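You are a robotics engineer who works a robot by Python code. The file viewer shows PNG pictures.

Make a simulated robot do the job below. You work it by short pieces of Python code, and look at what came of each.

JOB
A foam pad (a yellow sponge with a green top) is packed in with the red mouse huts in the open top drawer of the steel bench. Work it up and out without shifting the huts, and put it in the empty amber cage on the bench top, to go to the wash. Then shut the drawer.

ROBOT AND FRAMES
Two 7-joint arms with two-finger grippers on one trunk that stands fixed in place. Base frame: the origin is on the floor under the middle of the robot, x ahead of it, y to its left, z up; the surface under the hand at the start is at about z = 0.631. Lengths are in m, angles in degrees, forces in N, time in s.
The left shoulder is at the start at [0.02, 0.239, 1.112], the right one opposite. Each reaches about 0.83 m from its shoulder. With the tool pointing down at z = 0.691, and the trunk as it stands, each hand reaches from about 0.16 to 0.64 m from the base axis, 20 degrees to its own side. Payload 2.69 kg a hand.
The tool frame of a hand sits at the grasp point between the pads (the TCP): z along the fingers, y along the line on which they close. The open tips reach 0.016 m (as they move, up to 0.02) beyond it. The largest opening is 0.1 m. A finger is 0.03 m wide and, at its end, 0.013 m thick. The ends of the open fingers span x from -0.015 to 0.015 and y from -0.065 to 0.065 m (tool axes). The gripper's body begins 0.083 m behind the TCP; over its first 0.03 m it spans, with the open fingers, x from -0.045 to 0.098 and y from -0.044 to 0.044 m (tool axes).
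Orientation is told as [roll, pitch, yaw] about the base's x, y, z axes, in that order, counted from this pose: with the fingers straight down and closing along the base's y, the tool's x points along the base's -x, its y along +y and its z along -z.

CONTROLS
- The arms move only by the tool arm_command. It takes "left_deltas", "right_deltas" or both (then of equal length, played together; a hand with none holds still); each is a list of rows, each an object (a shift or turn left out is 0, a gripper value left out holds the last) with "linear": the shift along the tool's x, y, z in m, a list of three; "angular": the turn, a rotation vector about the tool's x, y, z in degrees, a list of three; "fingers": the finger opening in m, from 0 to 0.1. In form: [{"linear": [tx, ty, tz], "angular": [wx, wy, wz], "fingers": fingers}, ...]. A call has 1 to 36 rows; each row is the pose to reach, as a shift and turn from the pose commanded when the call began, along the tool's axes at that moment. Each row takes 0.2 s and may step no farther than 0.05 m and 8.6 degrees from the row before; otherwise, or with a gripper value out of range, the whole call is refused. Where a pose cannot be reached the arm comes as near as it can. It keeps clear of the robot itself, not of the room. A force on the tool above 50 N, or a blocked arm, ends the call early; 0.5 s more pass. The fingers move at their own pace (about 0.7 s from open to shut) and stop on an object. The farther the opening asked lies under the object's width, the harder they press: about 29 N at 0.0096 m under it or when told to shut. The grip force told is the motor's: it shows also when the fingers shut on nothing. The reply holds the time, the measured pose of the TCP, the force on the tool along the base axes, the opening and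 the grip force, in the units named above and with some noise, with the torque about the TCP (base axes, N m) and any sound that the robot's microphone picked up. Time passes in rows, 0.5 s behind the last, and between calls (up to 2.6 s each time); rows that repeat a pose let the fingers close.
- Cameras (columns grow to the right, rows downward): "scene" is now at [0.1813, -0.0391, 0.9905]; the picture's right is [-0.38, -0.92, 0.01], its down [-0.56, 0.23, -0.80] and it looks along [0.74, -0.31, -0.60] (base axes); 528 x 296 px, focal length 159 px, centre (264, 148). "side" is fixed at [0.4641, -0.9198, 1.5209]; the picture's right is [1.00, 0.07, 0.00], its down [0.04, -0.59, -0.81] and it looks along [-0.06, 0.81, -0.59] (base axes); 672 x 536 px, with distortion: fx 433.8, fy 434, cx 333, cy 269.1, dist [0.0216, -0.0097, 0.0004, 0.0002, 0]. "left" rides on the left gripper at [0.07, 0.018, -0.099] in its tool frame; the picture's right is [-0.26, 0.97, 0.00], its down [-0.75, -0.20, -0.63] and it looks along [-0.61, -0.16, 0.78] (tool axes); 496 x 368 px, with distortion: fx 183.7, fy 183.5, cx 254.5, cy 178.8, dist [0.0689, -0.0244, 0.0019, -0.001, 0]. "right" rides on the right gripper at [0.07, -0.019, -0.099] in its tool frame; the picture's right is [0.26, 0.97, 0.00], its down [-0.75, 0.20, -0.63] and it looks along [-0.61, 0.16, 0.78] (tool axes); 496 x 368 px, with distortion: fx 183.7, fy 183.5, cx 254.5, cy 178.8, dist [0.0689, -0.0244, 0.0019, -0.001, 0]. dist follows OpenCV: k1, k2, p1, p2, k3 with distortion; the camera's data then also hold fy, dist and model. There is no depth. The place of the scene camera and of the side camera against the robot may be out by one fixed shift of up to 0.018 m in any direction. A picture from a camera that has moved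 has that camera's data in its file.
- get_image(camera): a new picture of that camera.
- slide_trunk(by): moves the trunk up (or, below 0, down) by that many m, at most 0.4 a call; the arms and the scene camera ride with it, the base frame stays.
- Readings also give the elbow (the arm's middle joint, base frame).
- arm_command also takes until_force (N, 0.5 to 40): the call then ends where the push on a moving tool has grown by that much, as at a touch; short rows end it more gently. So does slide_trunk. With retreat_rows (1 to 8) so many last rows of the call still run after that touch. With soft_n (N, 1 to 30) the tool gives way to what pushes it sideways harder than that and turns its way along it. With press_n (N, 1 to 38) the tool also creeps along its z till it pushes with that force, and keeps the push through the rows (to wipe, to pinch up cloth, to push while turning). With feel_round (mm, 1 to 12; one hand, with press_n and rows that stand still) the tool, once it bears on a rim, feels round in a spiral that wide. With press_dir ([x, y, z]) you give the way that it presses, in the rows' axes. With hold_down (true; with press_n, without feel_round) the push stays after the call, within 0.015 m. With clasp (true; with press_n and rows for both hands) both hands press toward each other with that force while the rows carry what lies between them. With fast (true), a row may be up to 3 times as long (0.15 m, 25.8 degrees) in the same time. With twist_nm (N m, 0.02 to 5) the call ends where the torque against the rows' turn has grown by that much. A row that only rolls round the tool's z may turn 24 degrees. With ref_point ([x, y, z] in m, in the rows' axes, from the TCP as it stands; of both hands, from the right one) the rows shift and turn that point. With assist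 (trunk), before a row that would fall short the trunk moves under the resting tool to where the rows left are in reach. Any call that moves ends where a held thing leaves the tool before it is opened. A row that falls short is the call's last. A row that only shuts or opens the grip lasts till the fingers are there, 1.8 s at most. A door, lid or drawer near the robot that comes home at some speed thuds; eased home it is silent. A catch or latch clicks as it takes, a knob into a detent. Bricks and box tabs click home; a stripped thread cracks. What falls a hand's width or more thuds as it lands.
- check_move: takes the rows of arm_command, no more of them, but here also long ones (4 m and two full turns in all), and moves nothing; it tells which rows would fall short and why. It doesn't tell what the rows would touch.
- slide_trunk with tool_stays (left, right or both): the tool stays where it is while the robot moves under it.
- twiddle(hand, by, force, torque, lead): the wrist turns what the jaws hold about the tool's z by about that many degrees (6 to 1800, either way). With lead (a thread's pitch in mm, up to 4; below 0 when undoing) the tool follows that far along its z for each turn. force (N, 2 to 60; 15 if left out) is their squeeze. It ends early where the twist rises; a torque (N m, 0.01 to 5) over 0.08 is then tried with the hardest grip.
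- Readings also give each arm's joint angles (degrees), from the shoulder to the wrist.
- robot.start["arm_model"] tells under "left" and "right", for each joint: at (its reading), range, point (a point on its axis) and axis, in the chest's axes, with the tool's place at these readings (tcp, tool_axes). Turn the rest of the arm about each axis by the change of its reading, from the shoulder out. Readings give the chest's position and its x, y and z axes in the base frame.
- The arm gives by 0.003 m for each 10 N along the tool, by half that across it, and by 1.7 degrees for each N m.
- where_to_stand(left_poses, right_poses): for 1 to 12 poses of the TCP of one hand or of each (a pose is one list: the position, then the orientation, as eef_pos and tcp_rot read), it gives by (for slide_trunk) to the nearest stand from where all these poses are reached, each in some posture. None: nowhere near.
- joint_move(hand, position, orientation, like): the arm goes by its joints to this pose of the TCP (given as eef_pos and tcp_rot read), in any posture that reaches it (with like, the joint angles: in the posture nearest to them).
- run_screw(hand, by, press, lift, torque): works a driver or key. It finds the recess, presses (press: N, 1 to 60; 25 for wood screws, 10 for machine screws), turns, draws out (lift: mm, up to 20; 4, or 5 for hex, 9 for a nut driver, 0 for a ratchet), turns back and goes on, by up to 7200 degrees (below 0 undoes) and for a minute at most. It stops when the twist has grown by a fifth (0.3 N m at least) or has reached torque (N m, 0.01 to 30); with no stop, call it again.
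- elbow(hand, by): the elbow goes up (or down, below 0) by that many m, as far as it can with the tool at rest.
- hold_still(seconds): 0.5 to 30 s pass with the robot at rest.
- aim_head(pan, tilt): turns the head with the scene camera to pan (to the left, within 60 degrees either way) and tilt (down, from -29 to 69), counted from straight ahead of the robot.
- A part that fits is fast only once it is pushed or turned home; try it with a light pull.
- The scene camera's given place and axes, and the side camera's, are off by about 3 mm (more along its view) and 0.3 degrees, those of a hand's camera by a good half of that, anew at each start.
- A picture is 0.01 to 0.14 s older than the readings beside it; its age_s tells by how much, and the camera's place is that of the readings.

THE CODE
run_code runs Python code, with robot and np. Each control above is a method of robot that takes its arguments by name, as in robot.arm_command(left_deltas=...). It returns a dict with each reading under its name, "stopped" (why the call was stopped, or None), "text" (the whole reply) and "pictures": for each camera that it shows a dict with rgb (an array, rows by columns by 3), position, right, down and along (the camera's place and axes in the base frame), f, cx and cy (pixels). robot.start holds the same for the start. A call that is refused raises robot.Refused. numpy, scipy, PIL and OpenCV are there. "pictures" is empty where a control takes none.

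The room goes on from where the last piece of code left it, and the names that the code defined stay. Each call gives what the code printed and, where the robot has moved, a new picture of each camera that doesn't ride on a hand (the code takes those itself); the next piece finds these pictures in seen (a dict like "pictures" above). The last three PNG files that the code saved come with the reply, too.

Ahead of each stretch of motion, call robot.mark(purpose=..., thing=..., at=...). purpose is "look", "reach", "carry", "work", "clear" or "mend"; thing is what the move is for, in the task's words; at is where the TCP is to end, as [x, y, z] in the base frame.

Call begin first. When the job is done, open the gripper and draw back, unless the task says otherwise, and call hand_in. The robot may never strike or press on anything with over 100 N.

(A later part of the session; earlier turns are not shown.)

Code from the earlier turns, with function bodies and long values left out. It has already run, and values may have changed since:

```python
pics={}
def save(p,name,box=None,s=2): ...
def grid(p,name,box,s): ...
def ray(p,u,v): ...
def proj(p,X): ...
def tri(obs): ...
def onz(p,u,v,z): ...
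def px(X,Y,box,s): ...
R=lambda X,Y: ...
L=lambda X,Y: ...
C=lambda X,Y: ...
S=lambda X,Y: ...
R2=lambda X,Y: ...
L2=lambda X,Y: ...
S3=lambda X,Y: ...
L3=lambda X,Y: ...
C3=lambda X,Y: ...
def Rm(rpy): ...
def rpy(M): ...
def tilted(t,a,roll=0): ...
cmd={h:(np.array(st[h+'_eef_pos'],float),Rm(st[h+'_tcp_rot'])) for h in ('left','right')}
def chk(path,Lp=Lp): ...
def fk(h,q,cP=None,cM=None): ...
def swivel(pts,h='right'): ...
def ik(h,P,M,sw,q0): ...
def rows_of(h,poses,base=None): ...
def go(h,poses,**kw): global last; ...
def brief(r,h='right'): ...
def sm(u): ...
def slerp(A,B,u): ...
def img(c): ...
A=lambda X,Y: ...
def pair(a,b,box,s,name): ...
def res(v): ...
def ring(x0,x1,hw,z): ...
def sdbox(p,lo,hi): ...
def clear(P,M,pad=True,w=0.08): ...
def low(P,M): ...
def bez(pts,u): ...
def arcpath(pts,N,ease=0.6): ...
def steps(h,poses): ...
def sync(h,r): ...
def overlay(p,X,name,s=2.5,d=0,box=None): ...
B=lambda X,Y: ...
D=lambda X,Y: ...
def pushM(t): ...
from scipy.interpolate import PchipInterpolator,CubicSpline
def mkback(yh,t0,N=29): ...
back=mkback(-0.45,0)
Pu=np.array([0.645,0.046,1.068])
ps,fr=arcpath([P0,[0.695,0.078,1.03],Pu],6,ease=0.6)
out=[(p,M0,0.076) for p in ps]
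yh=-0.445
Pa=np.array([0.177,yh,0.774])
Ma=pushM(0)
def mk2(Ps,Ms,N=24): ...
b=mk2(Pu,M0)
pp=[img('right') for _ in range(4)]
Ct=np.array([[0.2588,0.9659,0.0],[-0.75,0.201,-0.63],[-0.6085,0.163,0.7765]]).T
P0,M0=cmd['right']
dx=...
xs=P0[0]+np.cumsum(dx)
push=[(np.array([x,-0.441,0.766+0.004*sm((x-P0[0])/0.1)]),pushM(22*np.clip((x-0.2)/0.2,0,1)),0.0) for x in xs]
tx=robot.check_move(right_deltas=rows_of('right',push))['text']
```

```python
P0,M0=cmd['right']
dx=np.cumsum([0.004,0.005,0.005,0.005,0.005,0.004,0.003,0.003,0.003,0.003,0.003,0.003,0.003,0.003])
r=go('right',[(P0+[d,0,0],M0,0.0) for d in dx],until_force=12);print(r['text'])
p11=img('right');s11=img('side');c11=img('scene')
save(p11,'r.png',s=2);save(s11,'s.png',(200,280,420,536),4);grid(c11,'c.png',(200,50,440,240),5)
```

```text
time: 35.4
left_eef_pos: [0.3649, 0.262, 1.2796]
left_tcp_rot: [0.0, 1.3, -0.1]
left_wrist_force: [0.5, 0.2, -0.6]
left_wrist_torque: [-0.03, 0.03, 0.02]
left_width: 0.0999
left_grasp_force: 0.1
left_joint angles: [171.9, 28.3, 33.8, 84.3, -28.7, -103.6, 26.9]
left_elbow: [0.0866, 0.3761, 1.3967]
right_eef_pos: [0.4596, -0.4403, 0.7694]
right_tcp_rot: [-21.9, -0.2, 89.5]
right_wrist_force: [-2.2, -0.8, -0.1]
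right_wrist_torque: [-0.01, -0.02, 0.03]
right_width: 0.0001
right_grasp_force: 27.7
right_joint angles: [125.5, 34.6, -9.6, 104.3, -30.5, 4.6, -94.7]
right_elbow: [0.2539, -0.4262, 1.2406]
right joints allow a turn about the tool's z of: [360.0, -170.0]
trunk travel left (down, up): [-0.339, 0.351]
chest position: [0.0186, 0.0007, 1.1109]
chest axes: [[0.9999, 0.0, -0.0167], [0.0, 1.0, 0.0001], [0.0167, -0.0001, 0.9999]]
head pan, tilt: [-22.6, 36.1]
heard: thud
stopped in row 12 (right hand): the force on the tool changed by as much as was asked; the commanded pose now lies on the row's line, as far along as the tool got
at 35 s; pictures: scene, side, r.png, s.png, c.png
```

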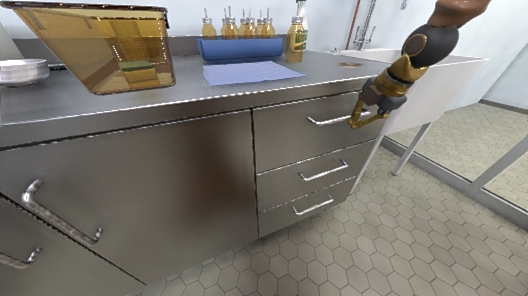

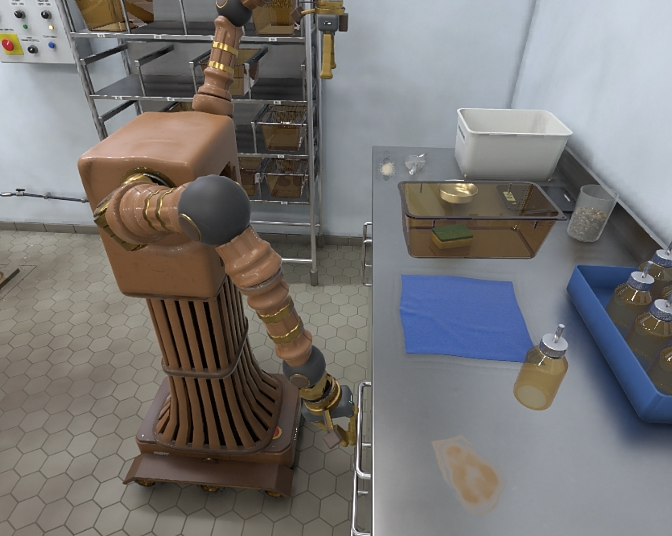

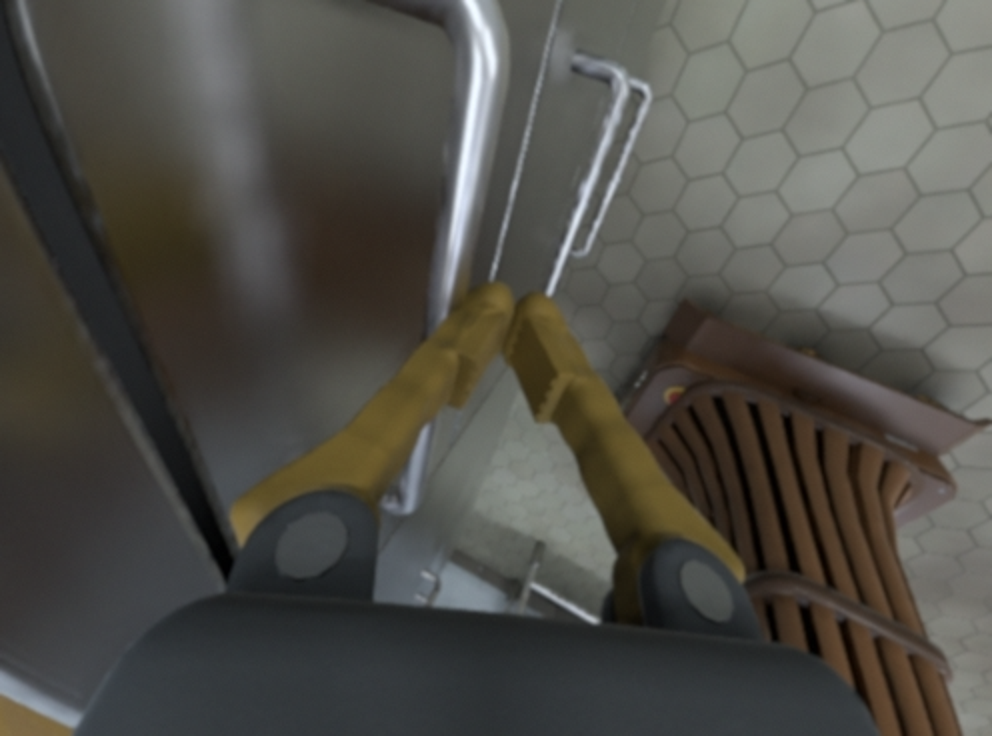

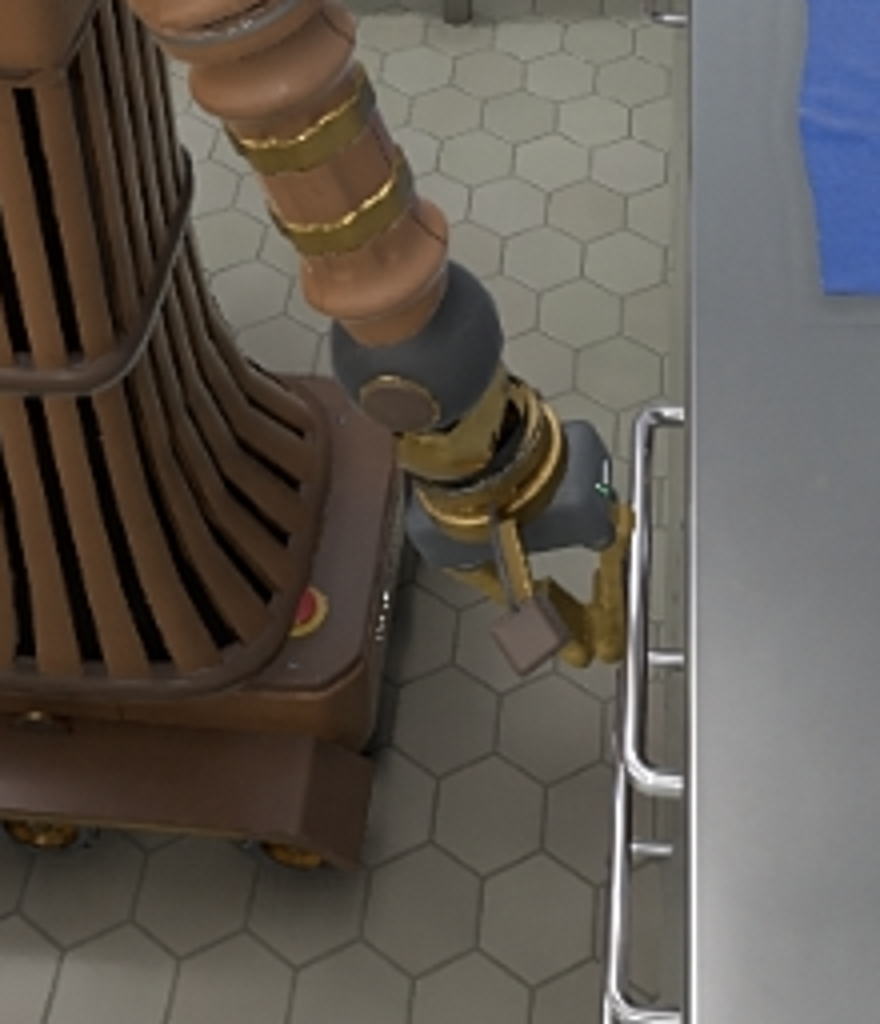

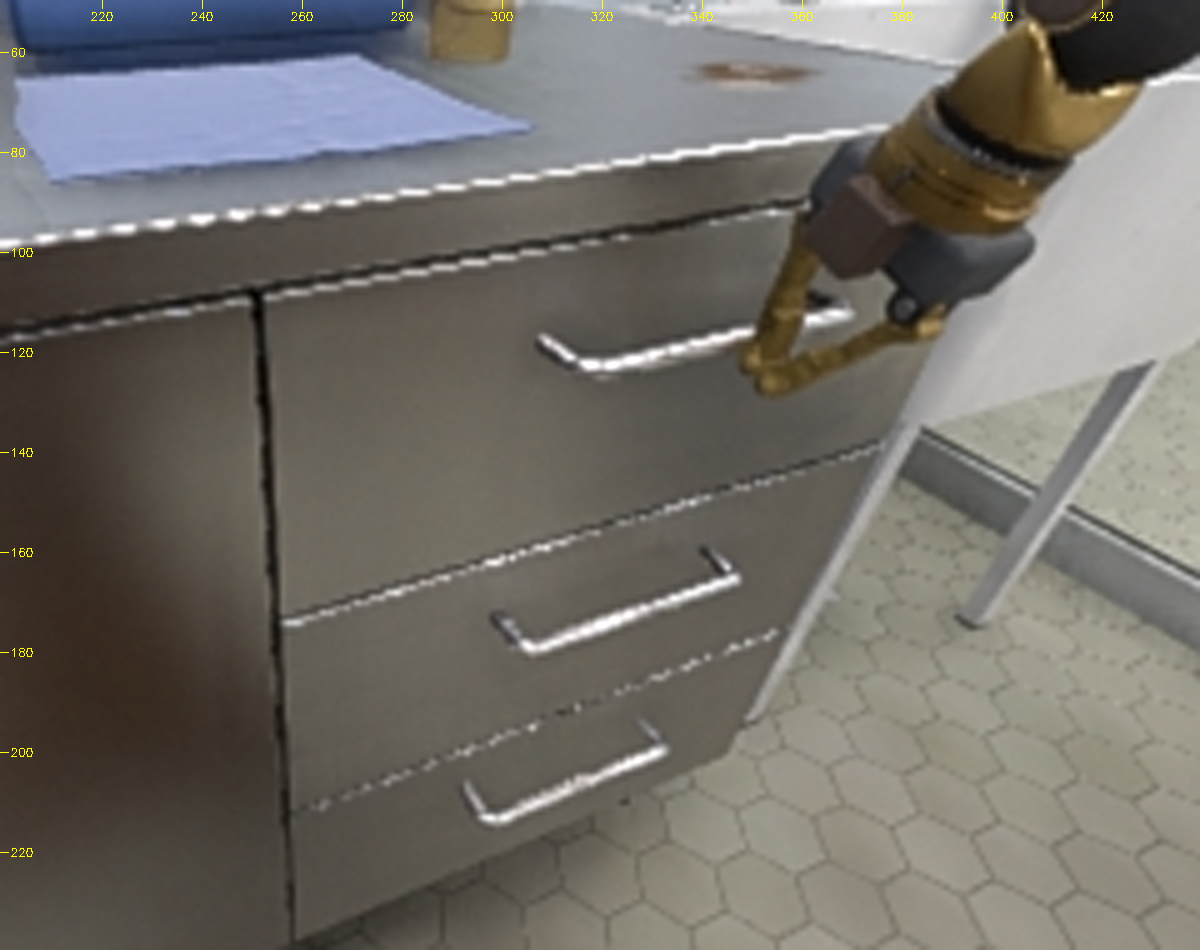

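```python
P0,M0=cmd['right'];Pe=np.array([0.325,-0.44,0.86]);N=8
ps,fr=arcpath([P0,[0.36,-0.44,0.78],Pe],N,ease=0.7)
ret=[(p,slerp(M0,pushM(5),f),0.0 if i<3 else 0.1) for i,(p,f) in enumerate(zip(ps,fr))]
print(robot.check_move(right_deltas=rows_of('right',ret))['text'])
robot.mark(purpose='clear',thing='drawer',at=[float(v) for v in Pe])
r=go('right',ret);brief(r);print([l for l in r['text'].split('\n') if 'heard' in l])
s12=img('side');c12=img('scene');l12=img('left')
pair(pics['side'],s12,(350,90,672,536),2,'s.png');save(c12,'c.png',s=2.5);save(l12,'l.png',s=2.5)
```

```text
every row is in reach
t 37.5 stopped None pos [0.3262, -0.4393, 0.8608] rot [-5.3, 0.1, 90.2] F [0.2, -0.6, 1.1] T [0.0, -0.01, 0.02] w 0.1 g 0.1
[]
at 37 s; pictures: scene, side, s.png, c.png, l.png
```

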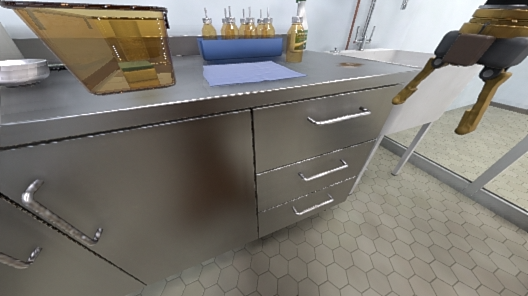

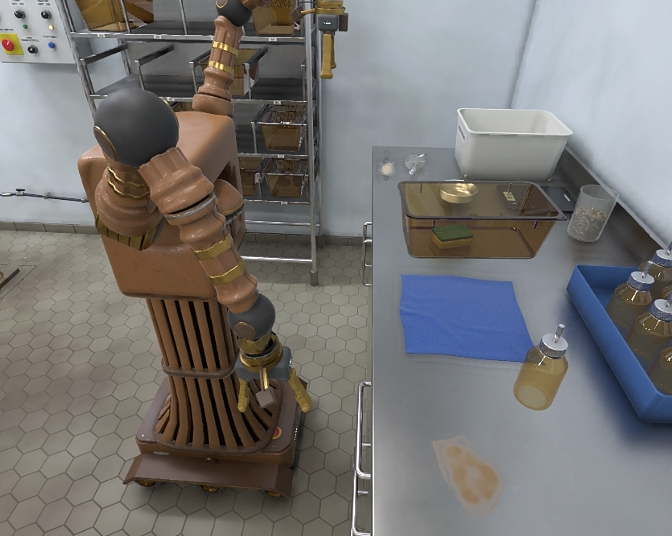

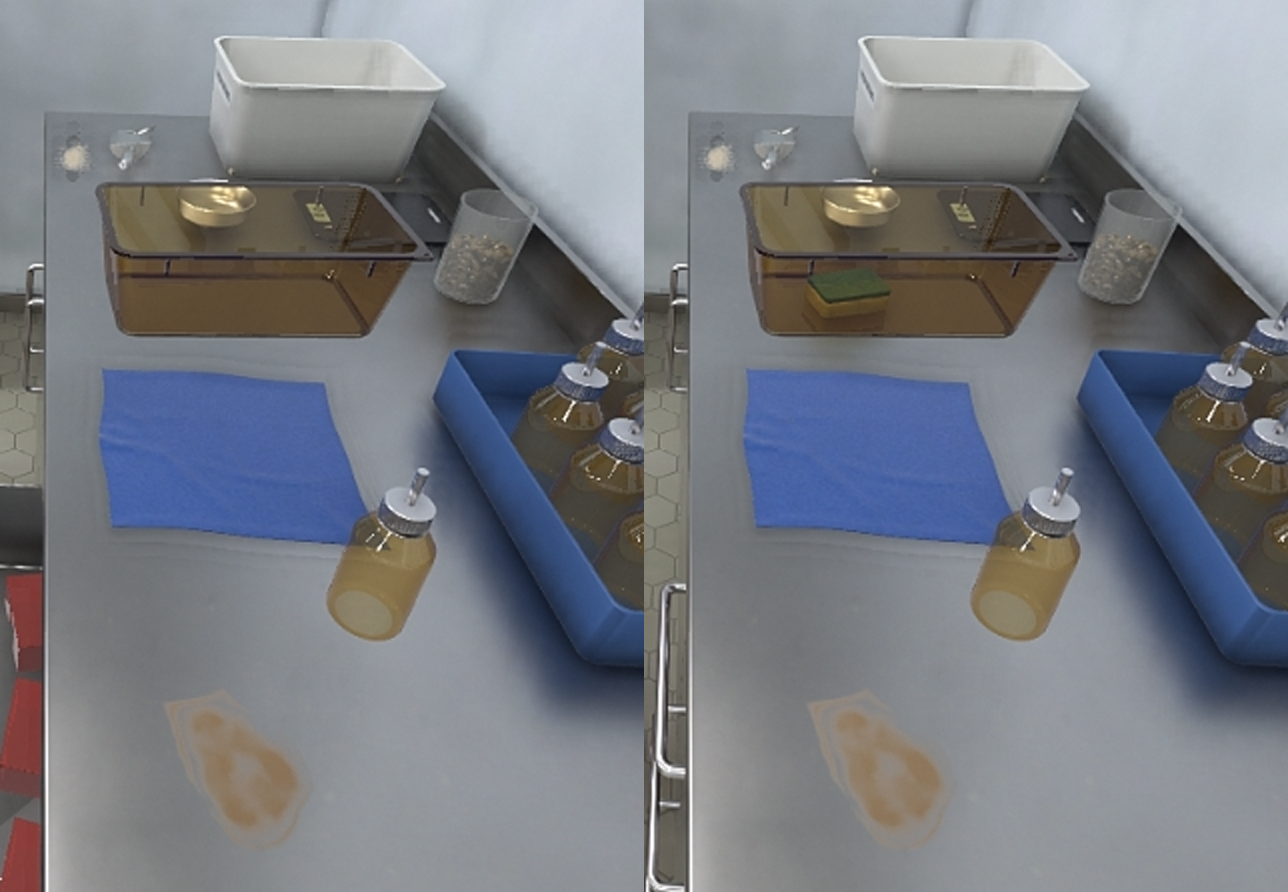

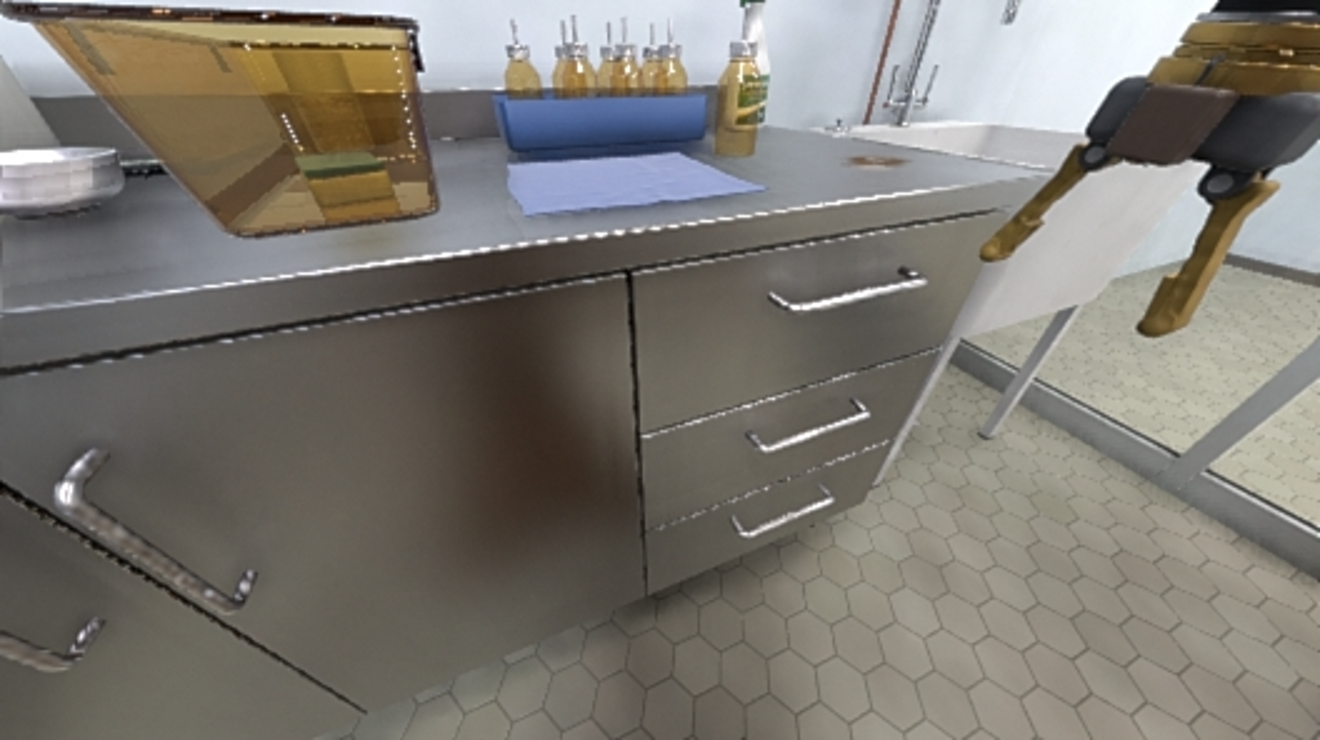

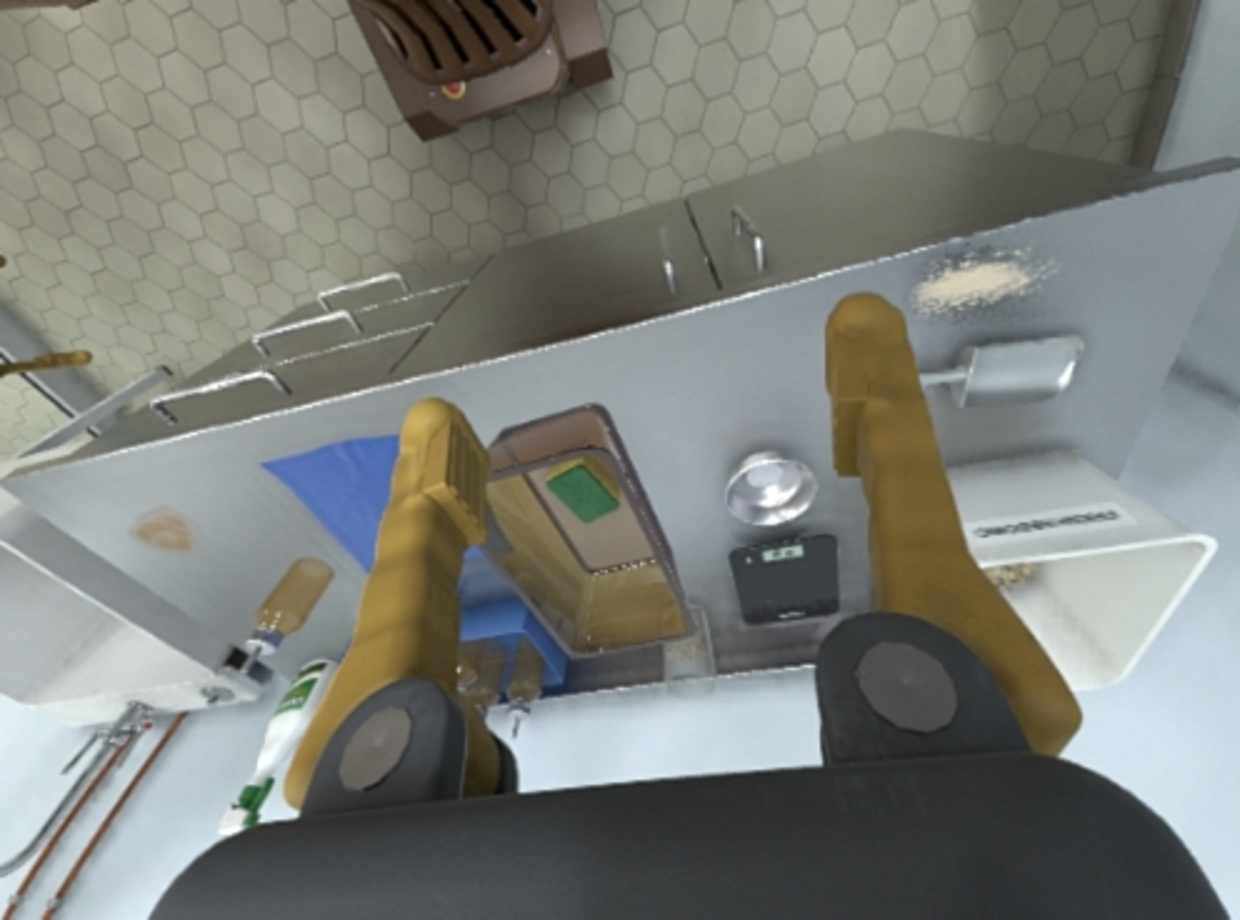

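Request:
hand_in()

```text
Handed in.
```

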